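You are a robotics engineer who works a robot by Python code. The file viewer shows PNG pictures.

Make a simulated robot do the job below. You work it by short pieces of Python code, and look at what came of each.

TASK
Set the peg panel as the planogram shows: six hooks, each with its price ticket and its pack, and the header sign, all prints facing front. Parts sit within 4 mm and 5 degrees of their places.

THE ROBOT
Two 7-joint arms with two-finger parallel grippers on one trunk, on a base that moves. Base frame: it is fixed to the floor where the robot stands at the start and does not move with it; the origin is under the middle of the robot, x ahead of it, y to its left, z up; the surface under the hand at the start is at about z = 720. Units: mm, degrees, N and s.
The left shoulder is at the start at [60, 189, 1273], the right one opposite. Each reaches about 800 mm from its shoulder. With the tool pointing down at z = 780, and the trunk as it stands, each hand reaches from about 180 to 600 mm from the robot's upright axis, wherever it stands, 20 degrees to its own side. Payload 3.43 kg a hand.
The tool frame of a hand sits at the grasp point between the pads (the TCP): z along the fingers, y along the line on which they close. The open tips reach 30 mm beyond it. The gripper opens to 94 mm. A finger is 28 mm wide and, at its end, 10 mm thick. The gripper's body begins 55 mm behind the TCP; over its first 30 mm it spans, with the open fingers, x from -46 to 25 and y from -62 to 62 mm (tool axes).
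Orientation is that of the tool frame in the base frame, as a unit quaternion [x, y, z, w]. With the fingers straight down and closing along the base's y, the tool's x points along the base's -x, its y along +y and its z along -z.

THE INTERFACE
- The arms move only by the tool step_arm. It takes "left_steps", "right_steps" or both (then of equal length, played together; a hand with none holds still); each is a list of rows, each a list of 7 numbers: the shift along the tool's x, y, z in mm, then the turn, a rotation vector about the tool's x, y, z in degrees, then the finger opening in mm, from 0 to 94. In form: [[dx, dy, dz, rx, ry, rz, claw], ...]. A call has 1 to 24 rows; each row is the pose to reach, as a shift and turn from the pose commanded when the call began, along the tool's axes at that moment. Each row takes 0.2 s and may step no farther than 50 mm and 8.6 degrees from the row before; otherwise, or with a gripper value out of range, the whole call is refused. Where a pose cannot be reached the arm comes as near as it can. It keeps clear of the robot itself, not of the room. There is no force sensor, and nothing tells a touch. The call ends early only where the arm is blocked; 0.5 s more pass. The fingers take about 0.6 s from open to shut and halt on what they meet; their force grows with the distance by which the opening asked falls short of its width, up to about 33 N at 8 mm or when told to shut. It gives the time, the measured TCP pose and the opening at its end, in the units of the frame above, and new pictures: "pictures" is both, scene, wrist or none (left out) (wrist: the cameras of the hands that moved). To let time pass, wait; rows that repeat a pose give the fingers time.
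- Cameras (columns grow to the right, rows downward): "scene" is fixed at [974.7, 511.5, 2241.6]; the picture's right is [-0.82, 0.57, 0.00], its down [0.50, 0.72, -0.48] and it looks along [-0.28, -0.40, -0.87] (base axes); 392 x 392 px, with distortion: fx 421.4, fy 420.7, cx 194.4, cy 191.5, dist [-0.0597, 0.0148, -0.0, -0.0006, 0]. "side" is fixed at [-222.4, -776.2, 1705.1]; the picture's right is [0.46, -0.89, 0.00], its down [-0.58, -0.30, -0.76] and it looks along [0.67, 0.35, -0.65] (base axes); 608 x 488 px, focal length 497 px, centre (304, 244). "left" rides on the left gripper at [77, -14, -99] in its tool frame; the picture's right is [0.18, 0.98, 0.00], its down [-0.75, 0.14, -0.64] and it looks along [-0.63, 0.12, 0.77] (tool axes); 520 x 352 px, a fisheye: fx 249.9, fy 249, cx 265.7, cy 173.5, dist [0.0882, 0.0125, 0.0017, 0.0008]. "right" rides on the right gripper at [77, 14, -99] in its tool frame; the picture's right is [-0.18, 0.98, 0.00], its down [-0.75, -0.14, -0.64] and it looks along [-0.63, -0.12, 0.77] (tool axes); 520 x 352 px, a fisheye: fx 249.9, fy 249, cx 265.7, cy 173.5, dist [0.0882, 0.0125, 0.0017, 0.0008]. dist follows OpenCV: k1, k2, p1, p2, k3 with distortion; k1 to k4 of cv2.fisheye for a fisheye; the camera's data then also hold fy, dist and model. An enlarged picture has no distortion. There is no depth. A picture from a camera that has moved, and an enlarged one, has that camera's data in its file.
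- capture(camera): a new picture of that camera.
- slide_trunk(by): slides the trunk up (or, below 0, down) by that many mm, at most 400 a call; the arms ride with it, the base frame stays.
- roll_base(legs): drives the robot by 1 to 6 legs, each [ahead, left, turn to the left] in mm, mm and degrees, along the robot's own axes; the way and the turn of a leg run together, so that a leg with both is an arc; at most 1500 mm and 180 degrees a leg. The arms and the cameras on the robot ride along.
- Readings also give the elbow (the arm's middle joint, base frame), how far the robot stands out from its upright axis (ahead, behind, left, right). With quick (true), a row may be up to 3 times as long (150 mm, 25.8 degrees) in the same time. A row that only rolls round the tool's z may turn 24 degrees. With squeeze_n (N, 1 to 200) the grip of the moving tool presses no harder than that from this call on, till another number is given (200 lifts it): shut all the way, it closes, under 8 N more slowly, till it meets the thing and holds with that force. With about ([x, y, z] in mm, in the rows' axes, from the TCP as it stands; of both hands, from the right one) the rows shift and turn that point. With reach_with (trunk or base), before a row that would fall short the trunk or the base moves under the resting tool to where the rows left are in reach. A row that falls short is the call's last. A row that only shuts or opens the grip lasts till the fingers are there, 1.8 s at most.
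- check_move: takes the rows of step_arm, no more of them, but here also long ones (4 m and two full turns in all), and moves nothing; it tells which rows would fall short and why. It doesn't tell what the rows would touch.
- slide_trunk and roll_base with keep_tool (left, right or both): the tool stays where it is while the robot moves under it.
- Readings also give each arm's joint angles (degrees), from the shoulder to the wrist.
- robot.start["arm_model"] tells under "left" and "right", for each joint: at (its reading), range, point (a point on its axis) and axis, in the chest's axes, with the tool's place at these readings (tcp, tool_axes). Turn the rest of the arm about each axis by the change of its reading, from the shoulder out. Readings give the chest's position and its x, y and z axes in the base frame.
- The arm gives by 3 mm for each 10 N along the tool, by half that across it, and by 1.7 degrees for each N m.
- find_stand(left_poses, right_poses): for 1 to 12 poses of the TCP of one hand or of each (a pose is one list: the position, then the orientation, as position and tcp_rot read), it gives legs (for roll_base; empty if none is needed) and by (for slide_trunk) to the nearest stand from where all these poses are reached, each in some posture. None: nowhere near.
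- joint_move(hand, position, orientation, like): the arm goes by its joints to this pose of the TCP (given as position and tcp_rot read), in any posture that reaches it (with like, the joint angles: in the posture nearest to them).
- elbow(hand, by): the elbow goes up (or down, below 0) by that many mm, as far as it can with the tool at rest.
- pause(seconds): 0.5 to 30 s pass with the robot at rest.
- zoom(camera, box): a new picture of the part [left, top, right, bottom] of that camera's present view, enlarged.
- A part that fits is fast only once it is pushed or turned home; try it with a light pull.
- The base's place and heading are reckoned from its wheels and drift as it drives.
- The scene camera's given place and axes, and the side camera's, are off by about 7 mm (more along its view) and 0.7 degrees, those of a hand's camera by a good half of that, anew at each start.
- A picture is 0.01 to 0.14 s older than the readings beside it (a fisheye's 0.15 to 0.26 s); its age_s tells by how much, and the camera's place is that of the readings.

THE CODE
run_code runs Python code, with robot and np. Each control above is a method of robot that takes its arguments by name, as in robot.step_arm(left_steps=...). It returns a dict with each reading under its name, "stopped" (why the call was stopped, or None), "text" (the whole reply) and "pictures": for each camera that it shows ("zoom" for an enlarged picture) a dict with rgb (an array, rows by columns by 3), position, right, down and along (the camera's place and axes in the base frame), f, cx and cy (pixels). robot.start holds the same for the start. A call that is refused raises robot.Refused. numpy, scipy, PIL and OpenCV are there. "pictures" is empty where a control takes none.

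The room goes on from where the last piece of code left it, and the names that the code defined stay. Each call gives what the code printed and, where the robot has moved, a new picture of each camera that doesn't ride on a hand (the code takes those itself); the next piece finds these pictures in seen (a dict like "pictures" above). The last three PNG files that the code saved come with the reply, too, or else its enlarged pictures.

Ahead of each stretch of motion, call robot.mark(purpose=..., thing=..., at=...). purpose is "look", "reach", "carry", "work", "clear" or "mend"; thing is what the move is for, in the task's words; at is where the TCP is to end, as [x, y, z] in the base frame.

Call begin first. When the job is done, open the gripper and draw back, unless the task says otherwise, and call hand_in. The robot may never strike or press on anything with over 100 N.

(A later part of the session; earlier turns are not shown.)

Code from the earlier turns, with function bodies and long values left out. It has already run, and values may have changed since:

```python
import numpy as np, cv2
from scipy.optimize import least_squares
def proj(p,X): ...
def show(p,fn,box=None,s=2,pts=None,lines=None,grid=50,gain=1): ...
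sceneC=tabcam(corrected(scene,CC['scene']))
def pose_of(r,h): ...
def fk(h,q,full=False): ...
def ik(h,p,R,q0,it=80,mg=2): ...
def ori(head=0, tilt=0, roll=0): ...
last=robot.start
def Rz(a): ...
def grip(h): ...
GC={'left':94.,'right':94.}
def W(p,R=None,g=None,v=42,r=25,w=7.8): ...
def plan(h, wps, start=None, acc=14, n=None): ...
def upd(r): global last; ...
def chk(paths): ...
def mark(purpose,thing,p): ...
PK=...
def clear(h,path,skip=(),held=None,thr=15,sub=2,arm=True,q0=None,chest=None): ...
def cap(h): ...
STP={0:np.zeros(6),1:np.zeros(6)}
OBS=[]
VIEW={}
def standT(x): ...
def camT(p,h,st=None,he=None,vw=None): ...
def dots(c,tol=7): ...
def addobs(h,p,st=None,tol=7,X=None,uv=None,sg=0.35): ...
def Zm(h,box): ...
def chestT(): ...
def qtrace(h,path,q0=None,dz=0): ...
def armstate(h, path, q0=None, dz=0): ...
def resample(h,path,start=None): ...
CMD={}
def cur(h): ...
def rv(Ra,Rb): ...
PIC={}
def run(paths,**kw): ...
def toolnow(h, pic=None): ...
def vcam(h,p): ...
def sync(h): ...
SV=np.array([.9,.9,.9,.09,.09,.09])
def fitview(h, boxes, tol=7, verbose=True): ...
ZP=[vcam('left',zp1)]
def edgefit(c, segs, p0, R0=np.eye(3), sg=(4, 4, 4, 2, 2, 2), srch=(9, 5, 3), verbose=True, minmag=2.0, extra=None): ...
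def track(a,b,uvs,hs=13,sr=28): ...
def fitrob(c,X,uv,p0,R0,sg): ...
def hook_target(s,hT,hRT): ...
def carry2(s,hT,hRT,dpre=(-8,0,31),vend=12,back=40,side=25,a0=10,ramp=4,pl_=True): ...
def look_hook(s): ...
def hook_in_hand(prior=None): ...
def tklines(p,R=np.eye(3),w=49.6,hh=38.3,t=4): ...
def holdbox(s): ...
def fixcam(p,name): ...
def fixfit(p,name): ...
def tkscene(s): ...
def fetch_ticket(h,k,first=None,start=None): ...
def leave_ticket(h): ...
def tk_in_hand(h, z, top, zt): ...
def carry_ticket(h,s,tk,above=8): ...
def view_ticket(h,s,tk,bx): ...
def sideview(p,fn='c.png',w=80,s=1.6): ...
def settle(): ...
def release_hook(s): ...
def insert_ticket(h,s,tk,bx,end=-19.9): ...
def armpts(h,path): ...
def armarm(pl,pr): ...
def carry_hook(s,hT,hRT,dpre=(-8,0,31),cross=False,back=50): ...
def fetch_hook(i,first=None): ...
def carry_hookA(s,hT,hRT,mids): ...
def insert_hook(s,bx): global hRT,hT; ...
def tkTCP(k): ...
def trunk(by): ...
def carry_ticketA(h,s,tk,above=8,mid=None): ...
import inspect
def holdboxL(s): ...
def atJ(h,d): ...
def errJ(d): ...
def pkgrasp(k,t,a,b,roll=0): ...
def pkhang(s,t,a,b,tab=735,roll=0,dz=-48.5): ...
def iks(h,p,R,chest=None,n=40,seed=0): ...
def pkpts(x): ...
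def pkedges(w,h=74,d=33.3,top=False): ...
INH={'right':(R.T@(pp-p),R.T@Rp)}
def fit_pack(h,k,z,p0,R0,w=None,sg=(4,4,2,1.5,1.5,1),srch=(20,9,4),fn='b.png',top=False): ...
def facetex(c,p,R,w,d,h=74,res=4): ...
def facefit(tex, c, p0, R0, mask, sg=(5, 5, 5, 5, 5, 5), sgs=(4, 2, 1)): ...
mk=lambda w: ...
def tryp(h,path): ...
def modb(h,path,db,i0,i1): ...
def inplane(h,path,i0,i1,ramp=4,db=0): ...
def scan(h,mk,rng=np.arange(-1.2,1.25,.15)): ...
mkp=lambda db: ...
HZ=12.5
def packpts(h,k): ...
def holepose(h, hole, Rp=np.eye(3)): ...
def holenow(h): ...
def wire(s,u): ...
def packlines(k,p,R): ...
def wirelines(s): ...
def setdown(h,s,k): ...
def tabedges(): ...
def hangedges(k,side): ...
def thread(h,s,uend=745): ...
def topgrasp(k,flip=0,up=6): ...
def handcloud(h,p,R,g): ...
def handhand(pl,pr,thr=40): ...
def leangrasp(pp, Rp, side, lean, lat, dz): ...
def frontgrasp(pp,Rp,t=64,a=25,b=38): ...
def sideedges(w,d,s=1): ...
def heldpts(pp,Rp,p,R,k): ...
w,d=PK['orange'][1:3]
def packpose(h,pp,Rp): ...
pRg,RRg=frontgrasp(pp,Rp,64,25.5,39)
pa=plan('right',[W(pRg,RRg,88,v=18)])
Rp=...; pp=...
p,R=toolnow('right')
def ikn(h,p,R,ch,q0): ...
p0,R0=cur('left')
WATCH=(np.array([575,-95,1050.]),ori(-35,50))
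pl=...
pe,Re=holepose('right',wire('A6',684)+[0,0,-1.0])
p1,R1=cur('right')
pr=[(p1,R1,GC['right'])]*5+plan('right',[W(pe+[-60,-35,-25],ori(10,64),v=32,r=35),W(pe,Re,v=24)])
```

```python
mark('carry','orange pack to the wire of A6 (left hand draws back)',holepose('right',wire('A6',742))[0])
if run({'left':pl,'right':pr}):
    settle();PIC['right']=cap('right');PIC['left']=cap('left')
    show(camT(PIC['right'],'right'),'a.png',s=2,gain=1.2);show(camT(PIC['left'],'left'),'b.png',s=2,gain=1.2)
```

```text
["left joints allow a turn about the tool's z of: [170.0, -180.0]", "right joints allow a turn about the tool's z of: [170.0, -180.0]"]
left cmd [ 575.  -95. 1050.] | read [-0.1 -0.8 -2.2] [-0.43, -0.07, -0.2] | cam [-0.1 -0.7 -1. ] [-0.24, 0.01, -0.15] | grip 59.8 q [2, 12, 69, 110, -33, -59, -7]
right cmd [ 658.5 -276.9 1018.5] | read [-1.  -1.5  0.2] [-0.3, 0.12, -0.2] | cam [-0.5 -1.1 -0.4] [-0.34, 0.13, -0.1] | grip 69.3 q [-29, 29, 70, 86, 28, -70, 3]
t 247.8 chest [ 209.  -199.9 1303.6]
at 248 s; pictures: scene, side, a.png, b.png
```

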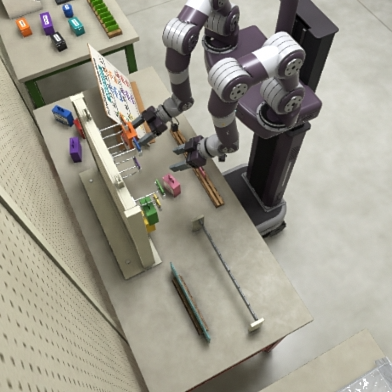

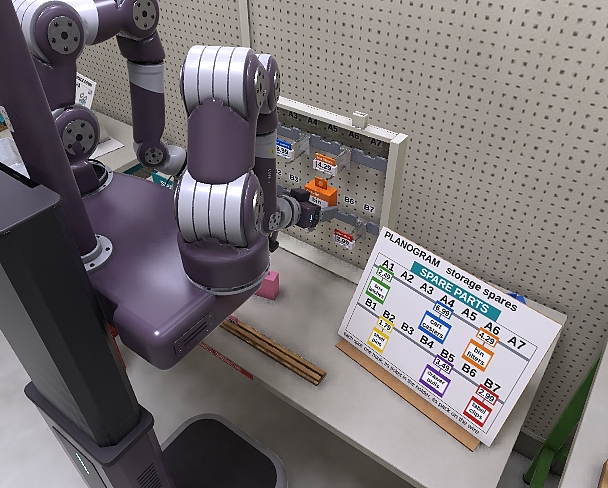

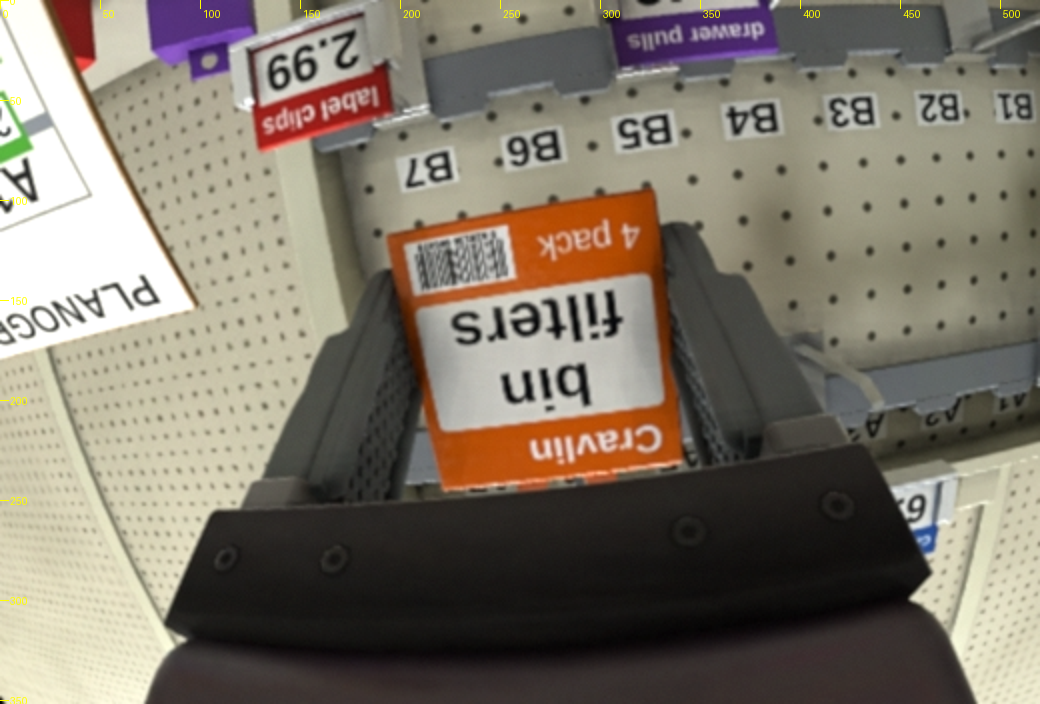

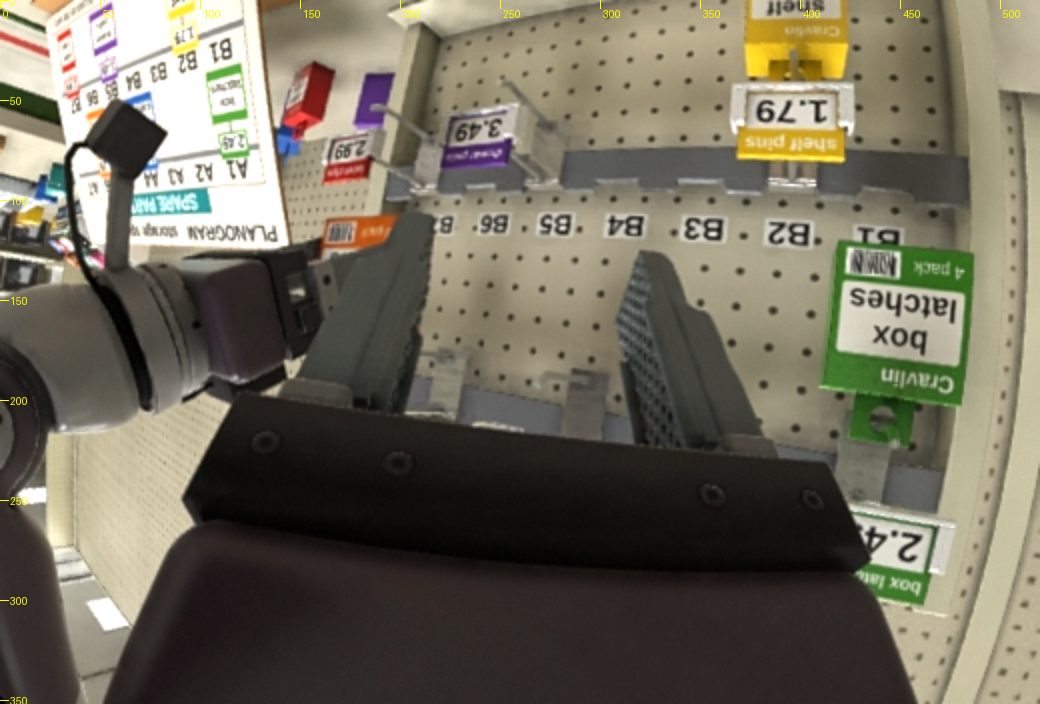

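```python
BXPA=[[340,30,460,170],[420,30,519,170],[170,40,330,115]]
fitview('right',BXPA);fitview('left',[[220,0,370,130],[215,110,320,200]])
zq=Zm('right',[170,70,360,260]);p,R=toolnow('right');o,Rr=INH['right'];old=INH['right']
pp,Rp=fit_pack('right','orange',zq,p+R@o,R@Rr,w=68.9,sg=(1.5,1,1,1,1.5,1),srch=(10,5,3),top=True);print('was',old[0])
hn,Rn=holenow('right');print('hole',hn,rv(Rn,np.eye(3)),'tip',wire('A6',705.9))
ZP.append(vcam('left',Zm('left',[125,15,215,105])))
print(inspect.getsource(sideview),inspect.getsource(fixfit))
zs=Zm('side',[290,145,370,225]);cs=fixcam(zs,'side');show(cs,'a.png',s=1.7,lines=packlines('orange',pp,Rp)+wirelines('A6'))
show(ZP[-1],'c.png',s=2,gain=1.2,lines=sum([packlines(k,np.array([*PK[k][0],797.5]),Rz(PK[k][3])) for k in ('red','purple','blue')],[]))
```

```text
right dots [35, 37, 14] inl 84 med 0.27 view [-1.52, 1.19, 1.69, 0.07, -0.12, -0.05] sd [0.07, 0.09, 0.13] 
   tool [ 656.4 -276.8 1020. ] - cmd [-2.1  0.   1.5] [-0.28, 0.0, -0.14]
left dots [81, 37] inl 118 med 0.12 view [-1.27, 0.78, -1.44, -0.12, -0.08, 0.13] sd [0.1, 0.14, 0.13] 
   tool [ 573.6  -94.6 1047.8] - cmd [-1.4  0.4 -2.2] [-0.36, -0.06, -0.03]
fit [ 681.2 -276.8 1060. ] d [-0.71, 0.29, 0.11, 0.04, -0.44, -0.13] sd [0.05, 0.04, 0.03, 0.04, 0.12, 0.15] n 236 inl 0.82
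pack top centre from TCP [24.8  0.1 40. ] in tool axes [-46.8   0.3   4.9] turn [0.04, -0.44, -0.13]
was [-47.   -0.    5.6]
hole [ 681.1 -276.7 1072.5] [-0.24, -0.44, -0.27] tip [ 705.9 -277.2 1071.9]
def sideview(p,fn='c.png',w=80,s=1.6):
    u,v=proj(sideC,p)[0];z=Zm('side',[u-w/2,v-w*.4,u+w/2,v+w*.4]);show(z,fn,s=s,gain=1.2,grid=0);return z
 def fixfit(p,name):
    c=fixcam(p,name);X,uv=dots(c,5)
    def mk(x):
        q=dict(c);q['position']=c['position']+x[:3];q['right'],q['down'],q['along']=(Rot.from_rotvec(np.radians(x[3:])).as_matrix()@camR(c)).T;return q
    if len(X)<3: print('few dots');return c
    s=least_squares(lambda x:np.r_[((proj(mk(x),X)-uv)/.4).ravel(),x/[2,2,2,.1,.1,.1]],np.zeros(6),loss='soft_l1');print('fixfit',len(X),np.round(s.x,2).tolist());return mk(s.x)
at 248 s; pictures: b.png, a.png, c.png
```

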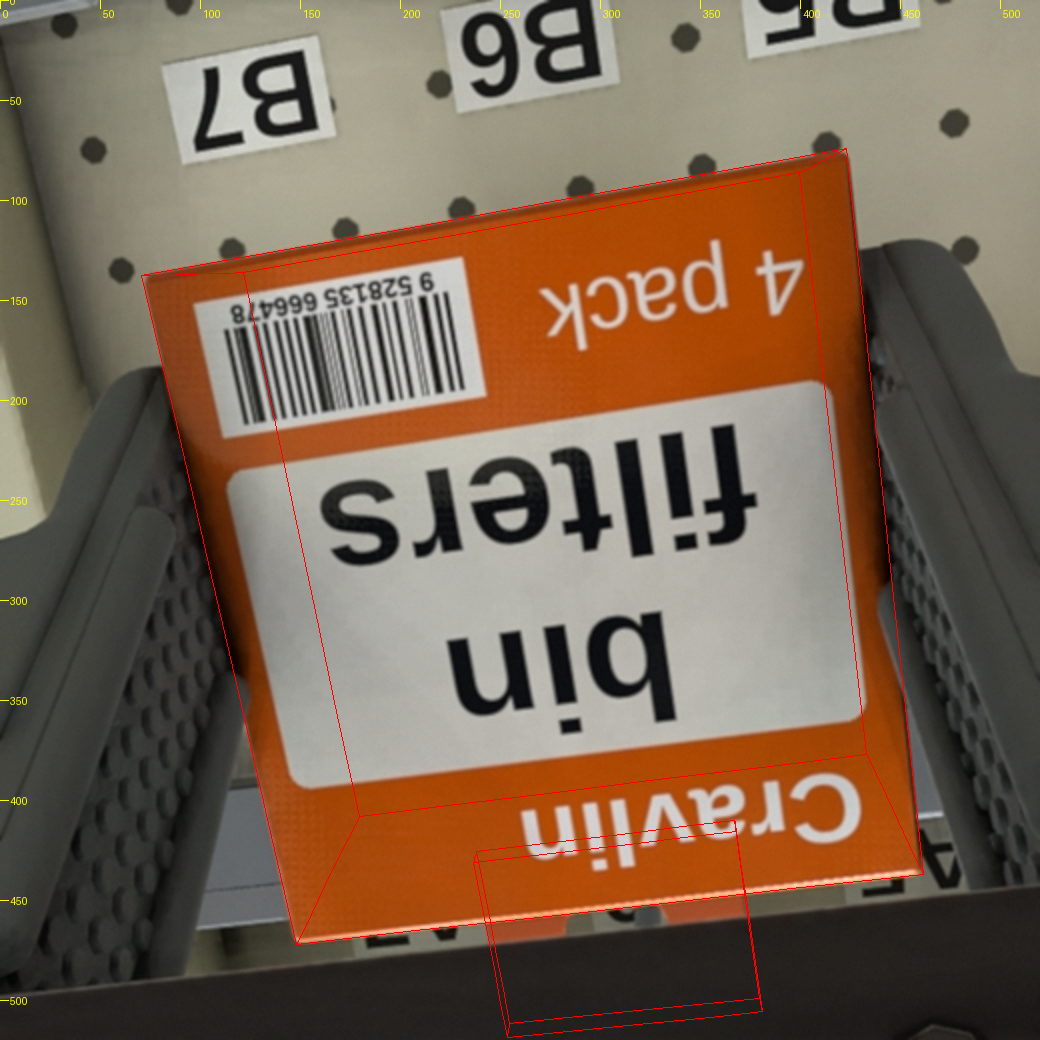

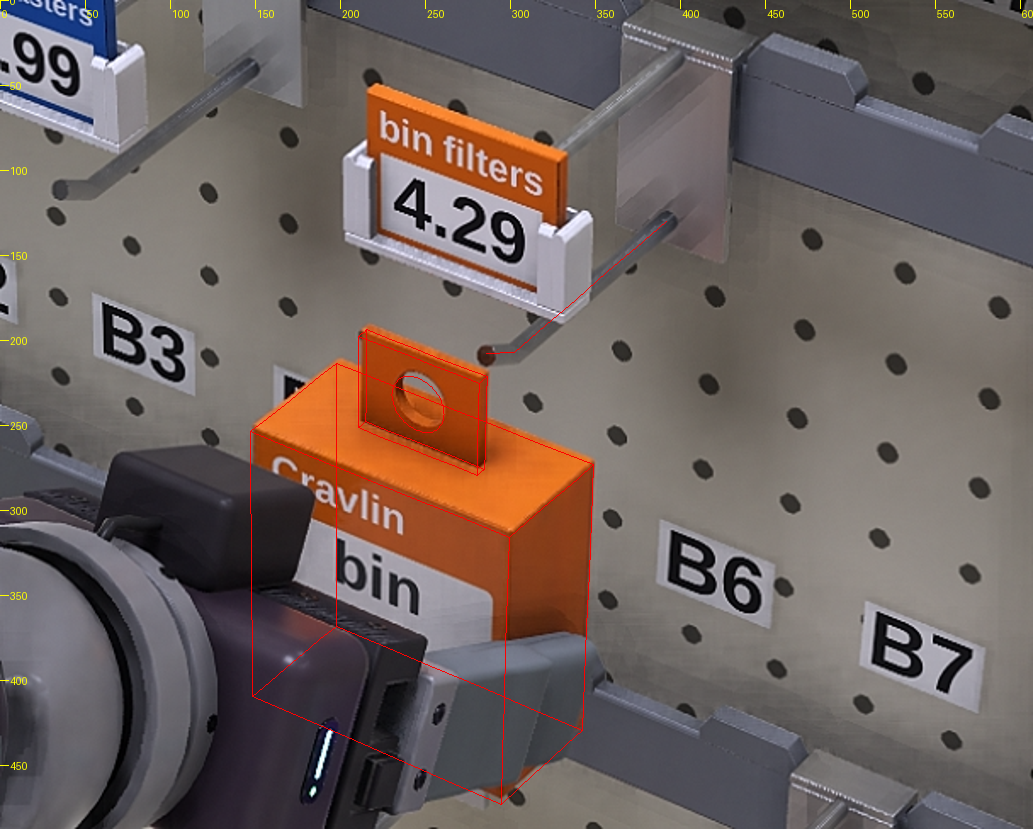

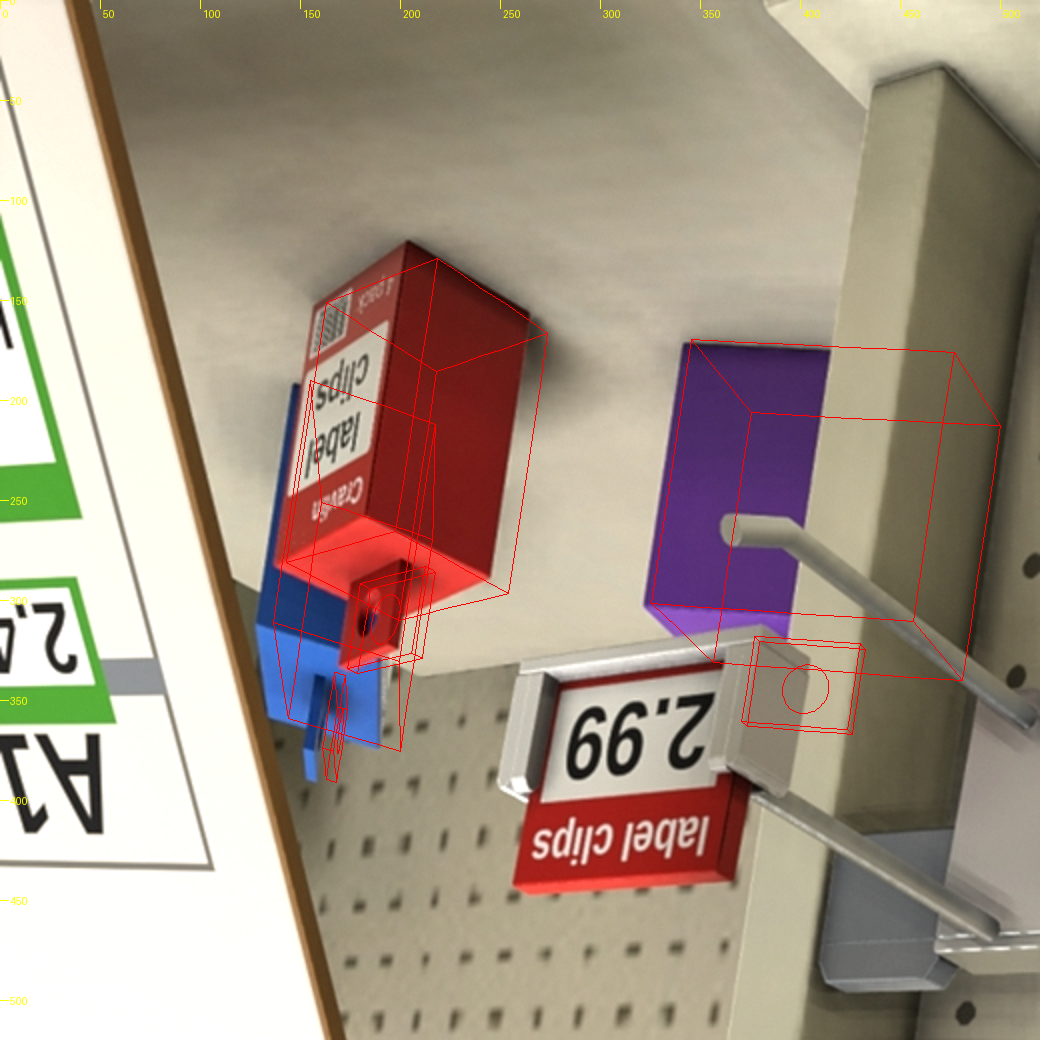

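```python
pr=thread('right','A6');print(len(pr));clear('right',pr,skip=('pk_orange',),thr=25);r=chk({'right':pr})
if 'every row' in r['text']:
    run({'right':pr});settle()
    fitview('right',[[370,20,490,170],[420,30,519,170],[170,10,330,110]])
    hn,Rn=holenow('right');print('hole',hn,'vs wire',hn-wire('A6',hn[0]),rv(Rn,np.eye(3)))
    zs=Zm('side',[300,135,380,215]);cs=fixcam(zs,'side');show(cs,'a.png',s=1.7,lines=packlines('orange',hn-Rn@[0,0,HZ],Rn)+wirelines('A6'))
    zl=Zm('left',[160,120,260,220]);show(vcam('left',zl),'b.png',s=1.7,gain=1.2)
```

```text
sync right [-2.1  0.   1.5] [-0.28, 0.0, -0.14]
9
right clear: {('body', 'hkA6'): (14.4, 8), ('body', 'tkA6'): (21.5, 8)} | ik err 0.0 q [-23.0, 35.0, 64.0, 78.0, 23.0, -61.0, -1.0]
check: 9 rows; every row is in reach
right cmd [ 719.9 -277.2 1013.1] | read [ 2.3 -0.7 -1.3] [0.02, 0.11, 0.26] | cam [ 1.6 -1.4 -1.1] [0.0, 0.11, 0.28] | grip 69.3 q [-22, 36, 64, 77, 23, -61, -1]
t 250.4 chest [ 209.3 -199.8 1303.7]
right dots [24, 28, 12] inl 61 med 0.29 view [-0.11, 1.59, 0.89, -0.02, -0.03, -0.02] sd [0.06, 0.08, 0.11] 
   tool [ 721.1 -277.1 1013. ] - cmd [ 1.2  0.1 -0.1] [-0.02, 0.07, 0.27]
hole [ 746.3 -277.  1065.3] vs wire [ 0.   0.2 -1.6] [-0.02, 0.07, 0.27]
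at 251 s; pictures: scene, side, a.png, b.png
```

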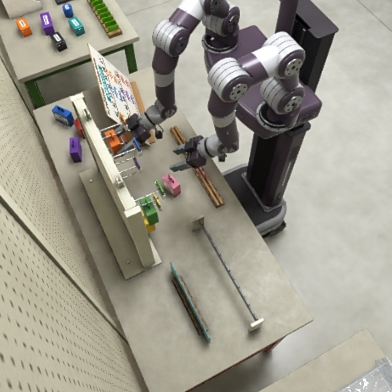

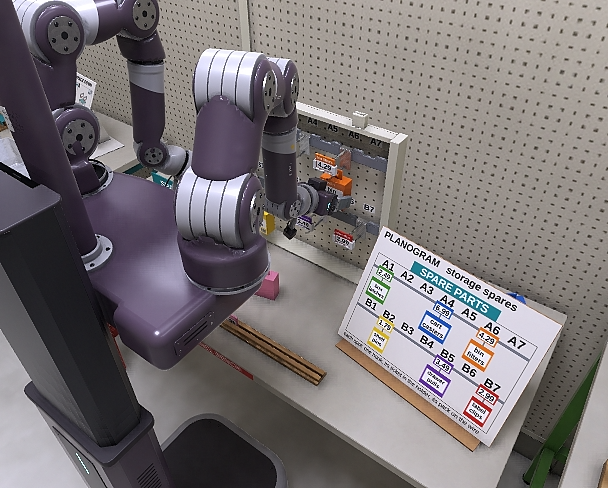

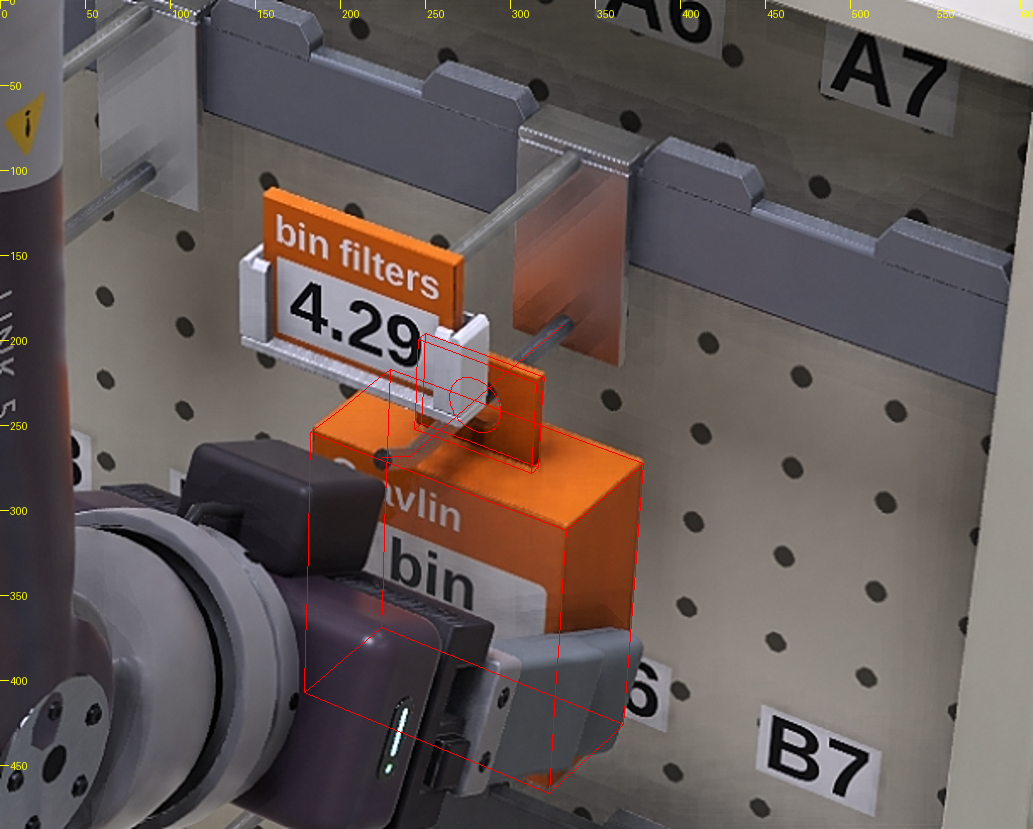

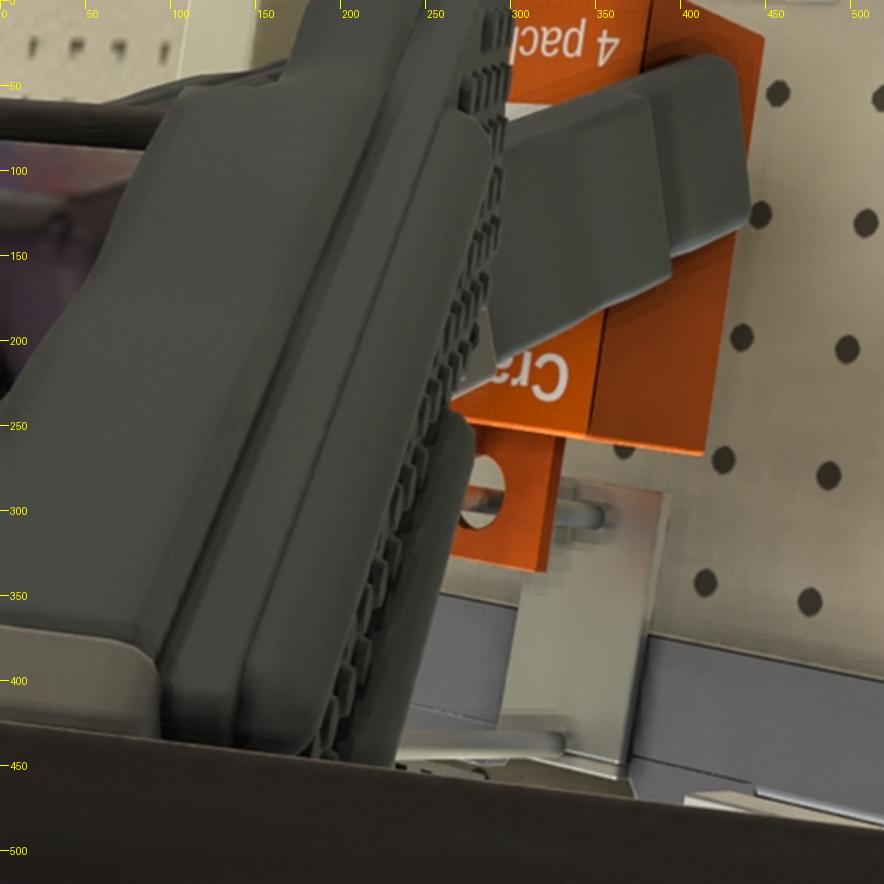

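```python
setdown('right','A6','orange')
p0,R0=cur('right');TRAV=(np.array([650,-442,1110.]),ori(76,0))
pr0=plan('right',[W(p0+[-60,0,0],R0,89,v=26,r=15),W([632,-365,1045],ori(5,36,-28),76,r=35,w=8.2),W(*TRAV,58,w=8.2)])
st=armstate('right',pr0);print(len(pr0),np.round([s[0] for s in st]),np.round([s[1] for s in st],1))
mkp=lambda db:resample('right',inplane('right',pr0,8,len(pr0)-2,1,db))
pr=mkp(0);st=armstate('right',pr);print(len(pr),np.round([s[0] for s in st]),np.round([s[1] for s in st],1));clear('right',pr,thr=40);print([np.round(rv(p[1],TRAV[1])) for p in pr[-2:]])
ok=scan('right',mkp)
```

```text
sync right [ 1.2  0.1 -0.1] [-0.02, 0.07, 0.27]
right cmd [ 721.2 -277.2 1009.7] | read [ 0.6 -0.1 -0.4] [0.18, -0.13, -0.19] | cam [ 1.1 -1.1 -1.3] [0.14, -0.04, -0.04] | grip 69.3 q [-23, 36, 64, 77, 23, -61, -1]
t 251.8 chest [ 209.  -200.  1303.7]
right cmd [ 721.2 -277.2 1009.7] | read [ 0.4  0.3 -1.3] [0.11, 0.02, -0.09] | cam [ 0.7 -0.3 -2.8] [0.14, -0.02, -0.05] | grip 89.1 q [-23, 37, 64, 77, 23, -61, -1]
t 252.3 chest [ 209.3 -199.7 1303.6]
17 [-60. -64. -67. -65. -60. -53. -45. -36. -26. -16.  -5.   6.  16.  25.  33.  37.  39.] [-20.6 -22.2 -23.9 -20.  -13.1  -7.3  -2.8   0.1   2.8   5.3   6.7   6.7   5.8   4.    2.    0.5  -0.1]
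20 [-60. -64. -67. -65. -60. -53. -45. -36. -27. -16. -11.  -5.   0.   5.  11.  16.  25.  33.  37.  39.] [-20.6 -22.2 -23.9 -20.  -13.1  -7.3  -2.8   0.1  -0.1  -0.1   0.1  -0.1   0.1  -0.1   0.1  -0.1  -0.1  -0.1  -0.1  -0.1]
right clear: {('body', 'hkA6'): (21.0, 0), ('body', 'tkA6'): (27.8, 0), ('fing', 'pk_orange'): (9.8, 0.5), ('fing', 'tkB7'): (37.1, 1.5), ('fing', 'tkB5'): (37.0, 1.5)} | ik err 0.0 q [8.0, 22.0, 31.0, 94.0, -0.0, 34.0, -84.0]
[array([-0., -1., -1.]), array([-0.,  0.,  0.])]
window [-0.45, -0.3, -0.15, -0.0, 0.15, 0.3]
at 252 s; pictures: scene, side
```

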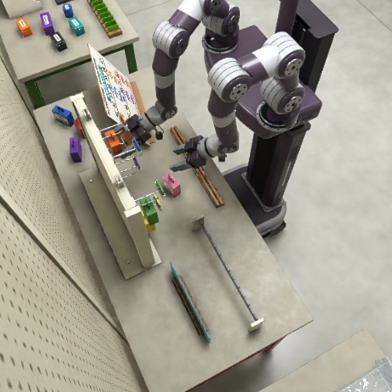

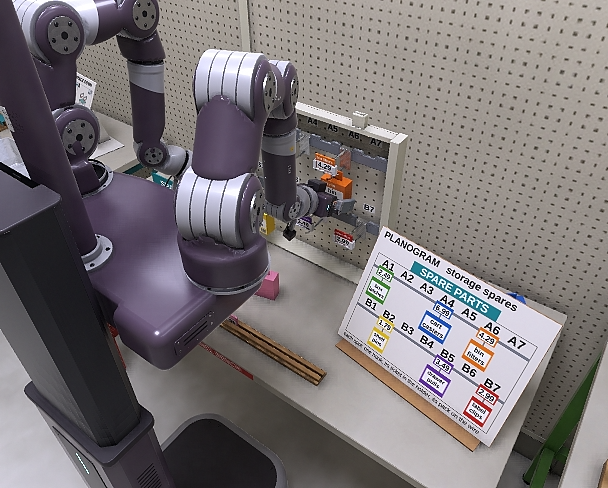

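```python
pr0=plan('right',[W(p0+[-60,0,0],R0,89,v=26,r=15),W([632,-365,1045],ori(-3,36,-33),76,r=35,w=7.7),W(*TRAV,58,w=7.7)])
mkp=lambda db:resample('right',inplane('right',pr0,8,len(pr0)-2,1,db))
pr=mkp(0);st=armstate('right',pr);print(len(pr0),len(pr),np.round([s[0] for s in st]),np.round([s[1] for s in st],1));clear('right',pr,thr=40)
ok=scan('right',mkp)
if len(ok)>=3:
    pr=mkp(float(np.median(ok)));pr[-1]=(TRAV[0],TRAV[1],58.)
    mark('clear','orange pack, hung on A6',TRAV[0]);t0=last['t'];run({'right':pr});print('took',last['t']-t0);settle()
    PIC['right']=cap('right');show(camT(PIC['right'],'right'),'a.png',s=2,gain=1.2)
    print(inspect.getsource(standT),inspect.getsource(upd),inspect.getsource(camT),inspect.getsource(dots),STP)
```

```text
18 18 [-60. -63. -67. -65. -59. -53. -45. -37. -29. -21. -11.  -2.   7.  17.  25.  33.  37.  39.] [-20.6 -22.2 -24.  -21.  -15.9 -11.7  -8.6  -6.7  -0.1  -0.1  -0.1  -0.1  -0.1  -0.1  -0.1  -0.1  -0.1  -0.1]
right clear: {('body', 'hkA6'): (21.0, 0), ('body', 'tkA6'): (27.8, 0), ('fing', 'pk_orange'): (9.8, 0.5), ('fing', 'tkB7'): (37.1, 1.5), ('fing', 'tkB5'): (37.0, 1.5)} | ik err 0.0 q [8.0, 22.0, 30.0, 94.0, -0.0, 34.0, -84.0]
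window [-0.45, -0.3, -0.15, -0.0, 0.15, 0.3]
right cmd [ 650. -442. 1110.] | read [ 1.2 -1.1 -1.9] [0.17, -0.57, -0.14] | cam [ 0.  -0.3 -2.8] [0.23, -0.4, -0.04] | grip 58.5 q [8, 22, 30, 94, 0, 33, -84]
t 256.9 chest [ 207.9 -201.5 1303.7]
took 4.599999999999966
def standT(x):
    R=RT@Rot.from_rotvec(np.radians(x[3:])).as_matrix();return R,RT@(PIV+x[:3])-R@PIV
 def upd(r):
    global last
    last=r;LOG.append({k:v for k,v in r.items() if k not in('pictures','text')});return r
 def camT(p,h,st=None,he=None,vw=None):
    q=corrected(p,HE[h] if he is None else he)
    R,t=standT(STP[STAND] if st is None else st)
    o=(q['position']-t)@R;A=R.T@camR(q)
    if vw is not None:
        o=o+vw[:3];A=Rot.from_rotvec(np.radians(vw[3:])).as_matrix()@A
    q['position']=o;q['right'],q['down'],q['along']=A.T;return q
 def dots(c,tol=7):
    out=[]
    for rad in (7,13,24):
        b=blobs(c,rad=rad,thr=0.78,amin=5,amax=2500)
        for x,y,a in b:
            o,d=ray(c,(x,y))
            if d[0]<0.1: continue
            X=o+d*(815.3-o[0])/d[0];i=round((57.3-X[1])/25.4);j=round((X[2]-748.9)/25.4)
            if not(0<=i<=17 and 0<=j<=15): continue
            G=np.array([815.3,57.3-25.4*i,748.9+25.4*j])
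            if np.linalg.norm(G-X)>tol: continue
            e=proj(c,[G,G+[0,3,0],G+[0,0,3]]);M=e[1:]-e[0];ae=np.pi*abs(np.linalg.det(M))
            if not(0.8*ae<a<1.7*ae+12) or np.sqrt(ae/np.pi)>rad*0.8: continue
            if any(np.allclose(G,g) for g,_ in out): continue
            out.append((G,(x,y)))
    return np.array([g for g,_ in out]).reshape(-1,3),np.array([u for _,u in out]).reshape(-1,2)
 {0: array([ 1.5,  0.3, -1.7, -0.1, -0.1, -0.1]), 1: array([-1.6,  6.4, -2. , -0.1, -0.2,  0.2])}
at 257 s; pictures: scene, side, a.png
```

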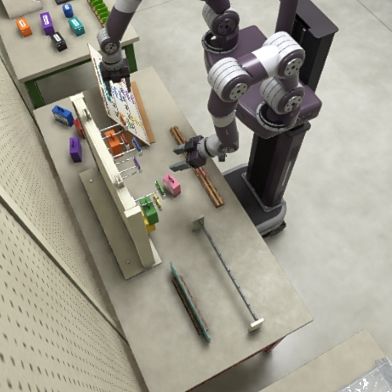

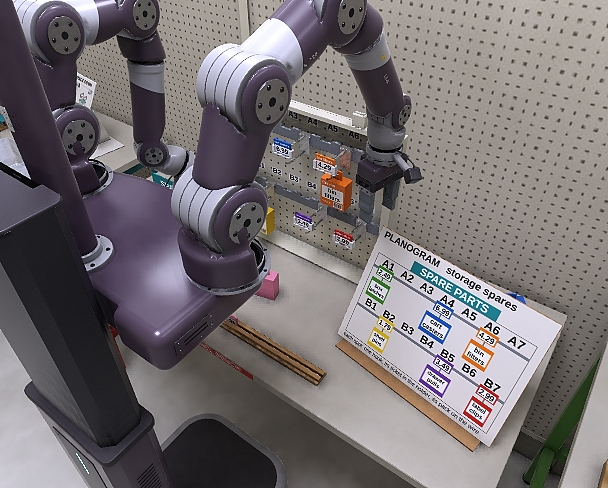

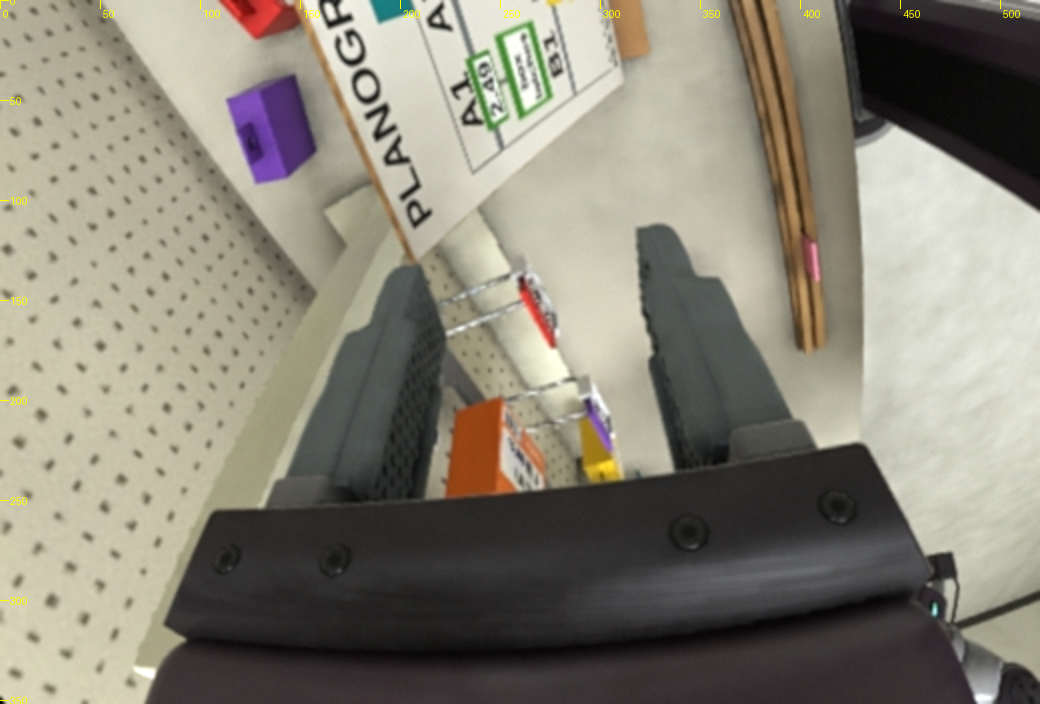

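```python
def arcleg(c0,h0,c1,h1):
    th=np.radians(h1-h0);D=Rz(-h0-(h1-h0)/2)[:2,:2]@(np.array(c1)-c0);k=np.sinc(th/2/np.pi);return [float(round(D[0]/k,1)),float(round(D[1]/k,1)),float(h1-h0)]
def arcsim(leg,hands=('left','right'),thr=70,held={},skip=()):
    cp,cR=chestT();h0=np.degrees(np.arctan2(cR[1,0],cR[0,0]))
    for h in hands:
        p,R=cur(h);seq=[]
        for t in np.linspace(0,1,13):
            th=leg[2]*t;c=cp+np.r_[Rz(h0+th/2)[:2,:2]@np.array(leg[:2])*t*np.sinc(np.radians(th)/2/np.pi),0];seq.append((c+Rz(th)@(p-cp),Rz(th)@R,GC[h]))
        clear(h,seq,thr=thr,arm=False,held=held.get(h),skip=skip);print('  ends',np.round(seq[-1][0]))
cp,cR=chestT();h0=np.degrees(np.arctan2(cR[1,0],cR[0,0]));leg=arcleg(cp[:2],h0,(305,-520),18);print(h0,leg);arcsim(leg)
foot=np.array([[260,250],[260,-250],[-262,-250],[-262,250],[260,250]])@Rz(18)[:2,:2].T+[305,-520]
zs=Zm('scene',[100,0,330,230]);show(fixcam(zs,'scene'),'a.png',s=2.2,gain=1.0,lines=[np.c_[foot,np.zeros(5)]],pts=np.array([[-111,-800,0.]]))
print(proj(sceneC,np.array([[-111,-800,0.],[133,-839,0]])))
zs=Zm('side',[100,250,608,488]);show(fixcam(zs,'side'),'b.png',s=2,gain=1.5,lines=[np.c_[foot,np.zeros(5)],np.c_[foot,np.full(5,250)]])
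```

```text
-0.23141390007071017 [46.9, -331.0, 18.23141390007071]
left clear: {('fing', 'hkA6'): (47.8, 12), ('fing', 'tkA6'): (63.6, 12), ('fing', 'pk_orange'): (67.1, 12)} | ik err 0 q [2.0, 12.0, 69.0, 110.0, -33.0, -59.0, -7.0]
  ends [ 620. -304. 1050.]
right clear: {} | ik err 0 q [8.0, 22.0, 30.0, 94.0, 0.0, 33.0, -84.0]
  ends [ 800. -610. 1110.]
[[231.2 127.9]
 [196.  137.2]]
at 257 s; pictures: a.png, b.png
```

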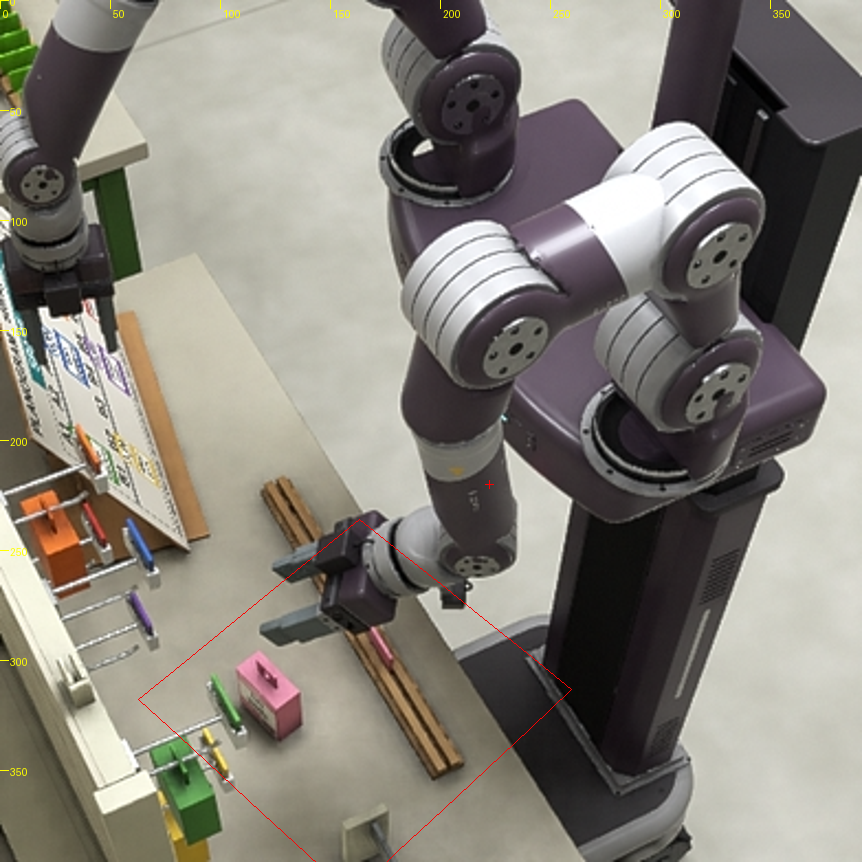

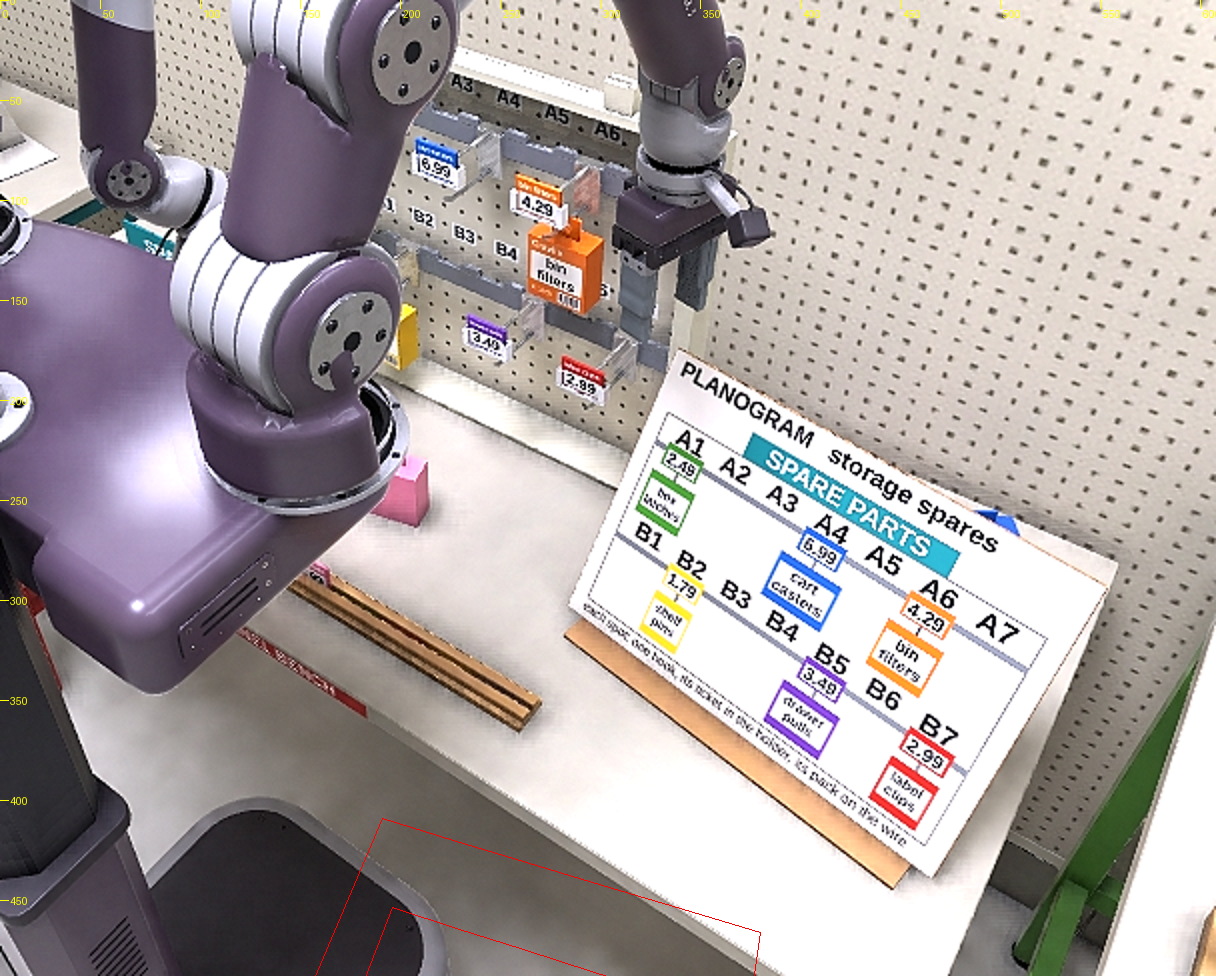

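```python
mark('reach','red pack (drive to the far packs)',[800,-610,1110])
r=upd(robot.roll_base(legs=[leg]));print(r['text'])
settle()
STAND=2;STP[2]=STP[1].copy();TABR,TABt=standT(STP[2])
for h in CMD: CMD[h]=pose_of(last,h)
print(chestT()[0],cur('left')[0],cur('right')[0])
PIC['left']=cap('left');PIC['right']=cap('right')
G=np.array([[815.3,57.3-25.4*i,748.9+25.4*j] for i in range(18) for j in range(16)])
show(camT(PIC['left'],'left'),'a.png',s=2,gain=1.2,lines=sum([wirelines(s) for s in ('A6','B7','B5','A4')],[]),pts=G[::1])
show(camT(PIC['right'],'right'),'b.png',s=2,gain=1.2,lines=sum([packlines(k,np.array([*PK[k][0],797.5]),Rz(PK[k][3])) for k in ('red','purple','blue')],[]))
```

```text
t: 259.8
left_position: [571.9, -381.1, 1044.7]
left_tcp_rot: [0.196, 0.883, -0.096, 0.415]
left_grip_width: 59.8
left_joint angles: [2.5, 11.5, 68.9, 110.4, -33.1, -59.3, -7.3]
left_elbow: [442.5, -312.4, 1448.5]
right_position: [703.6, -708.5, 1106.6]
right_tcp_rot: [-0.68, 0.733, 0.0, 0.001]
right_grip_width: 58.5
right_joint angles: [7.7, 22.1, 30.2, 93.9, 0.3, 33.6, -84.1]
right_elbow: [521.5, -717.2, 1517.1]
trunk travel left (down, up): [-873.0, 117.0]
robot x, y, heading: [228.3, -546.9, 10.0]
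stands out: [497.0, 263.0, 265.0, 337.0]
chest position: [227.7, -545.3, 1300.4]
chest axes: [[0.9861, 0.1662, -0.0012], [-0.1662, 0.9861, -0.0018], [0.0009, 0.0019, 1.0]]
[ 304.6 -515.4 1304. ] [ 621.3 -304.6 1046. ] [ 799.2 -611.1 1107.3]
at 260 s; pictures: scene, side, a.png, b.png
```

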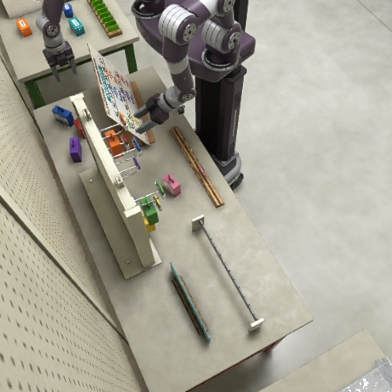

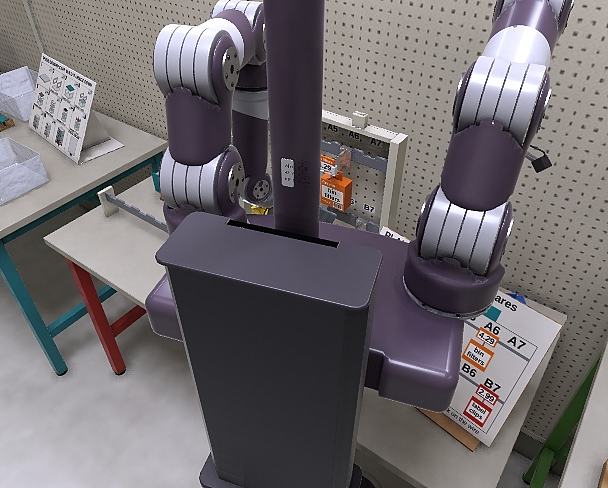

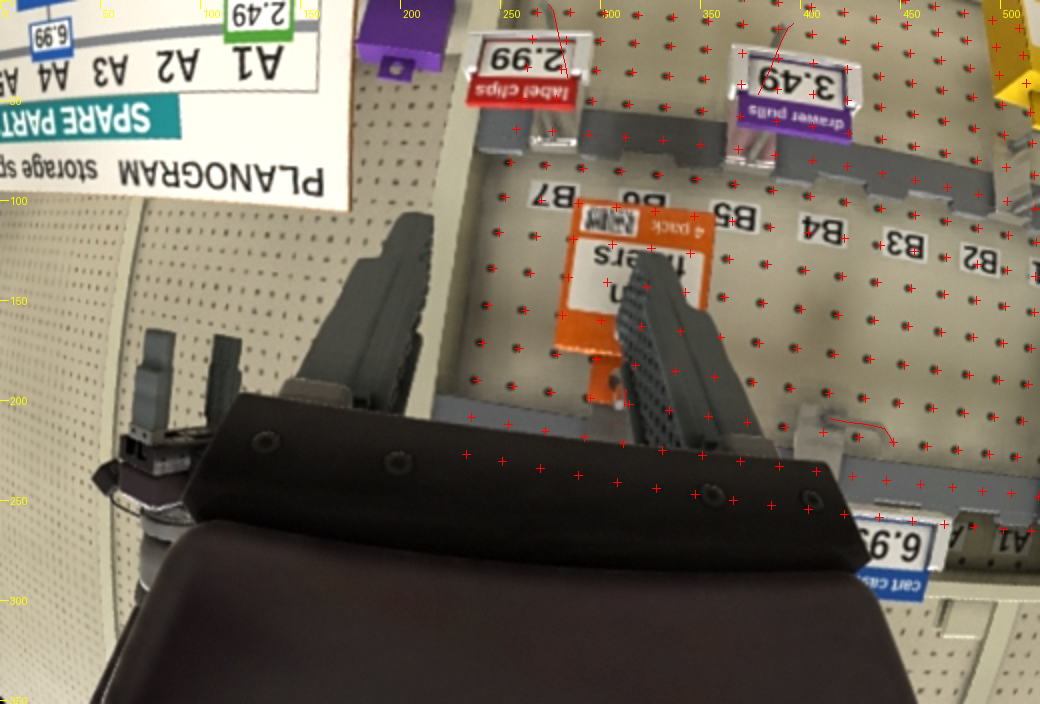

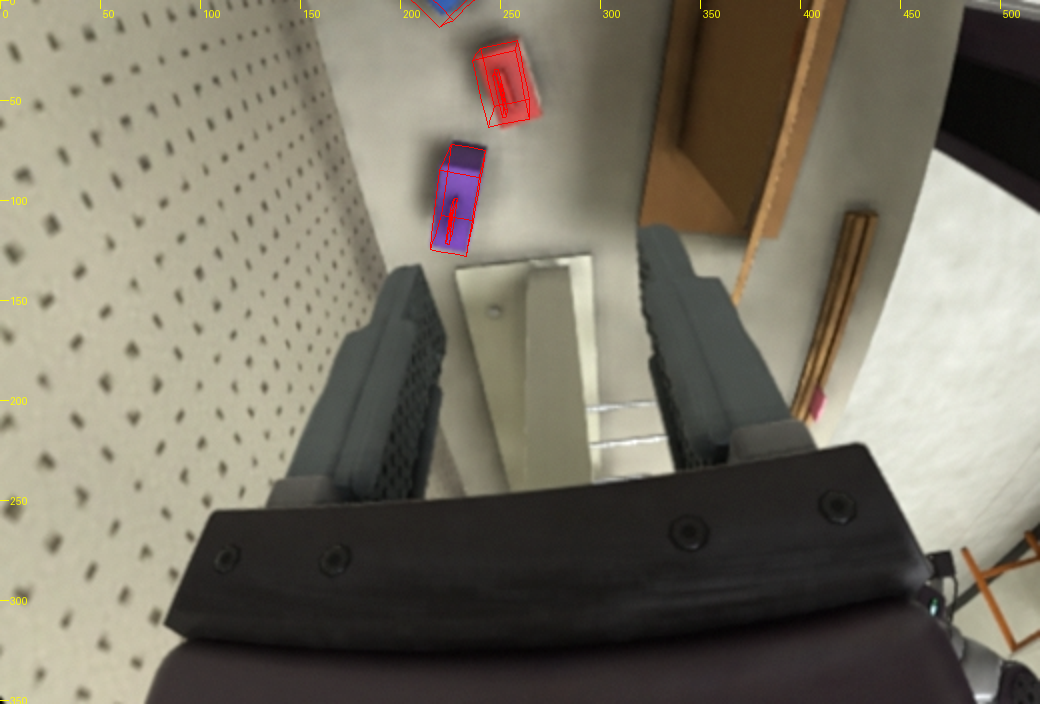

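```python
def restand(obs):
    global TABR,TABt
    s0=STP[STAND].copy()
    def f(x):
        st=s0+[x[0],x[1],0,0,0,x[2]];r=[]
        for i,o in enumerate(obs):
            k=keys.index(o['key']);e=(proj(camT(o['p'],o['h'],st,None,x[3+6*k:9+6*k]),o['X'])-o['uv'])/o['sg'];n=np.linalg.norm(e,axis=1,keepdims=True);r.append((e*np.sqrt(4*np.log1p(n**2/4))/np.maximum(n,1e-9)).ravel())
        return np.concatenate(r+[x[:3]/[30,30,2]]+[(x[3+6*k:9+6*k]-VM[keys[k][0]])/SV for k in range(len(keys))])
    keys=list({o['key'] for o in obs});s=least_squares(f,np.zeros(3+6*len(keys)))
    STP[STAND]=s0+[s.x[0],s.x[1],0,0,0,s.x[2]];TABR,TABt=standT(STP[STAND])
    for k,key in enumerate(keys): VIEW[key]=s.x[3+6*k:9+6*k]
    print('stand',np.round(STP[STAND],2).tolist(),'views',np.round(s.x[3:],2).tolist())
VM={'left':np.array([-.7,.8,-1.2,-.1,0,.08]),'right':np.array([-.7,1.0,1.3,0,-.07,-.03])}
n0=len(OBS)
for b in ([360,100,480,220],[420,0,519,110],[280,0,400,90],[225,70,310,205]): print(addobs('left',Zm('left',b),tol=9))
restand(OBS[n0:]);PIC['left']=cap('left');sync('left')
zr=Zm('right',[195,0,305,135]);cr=vcam('right',zr);ZP.append(cr)
show(cr,'a.png',s=2,gain=1.2,lines=sum([packlines(k,np.array([*PK[k][0],797.5]),Rz(PK[k][3])) for k in ('red','purple')],[]))
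```

```text
40
38
32
18
stand [-0.97, 6.0, -1.97, -0.12, -0.16, -0.05] views [-0.7, 0.8, -0.41, 0.05, -0.03, 0.08]
sync left [-0.9  1.2  2.3] [-0.03, 0.03, -0.05]
at 260 s; pictures: a.png
```

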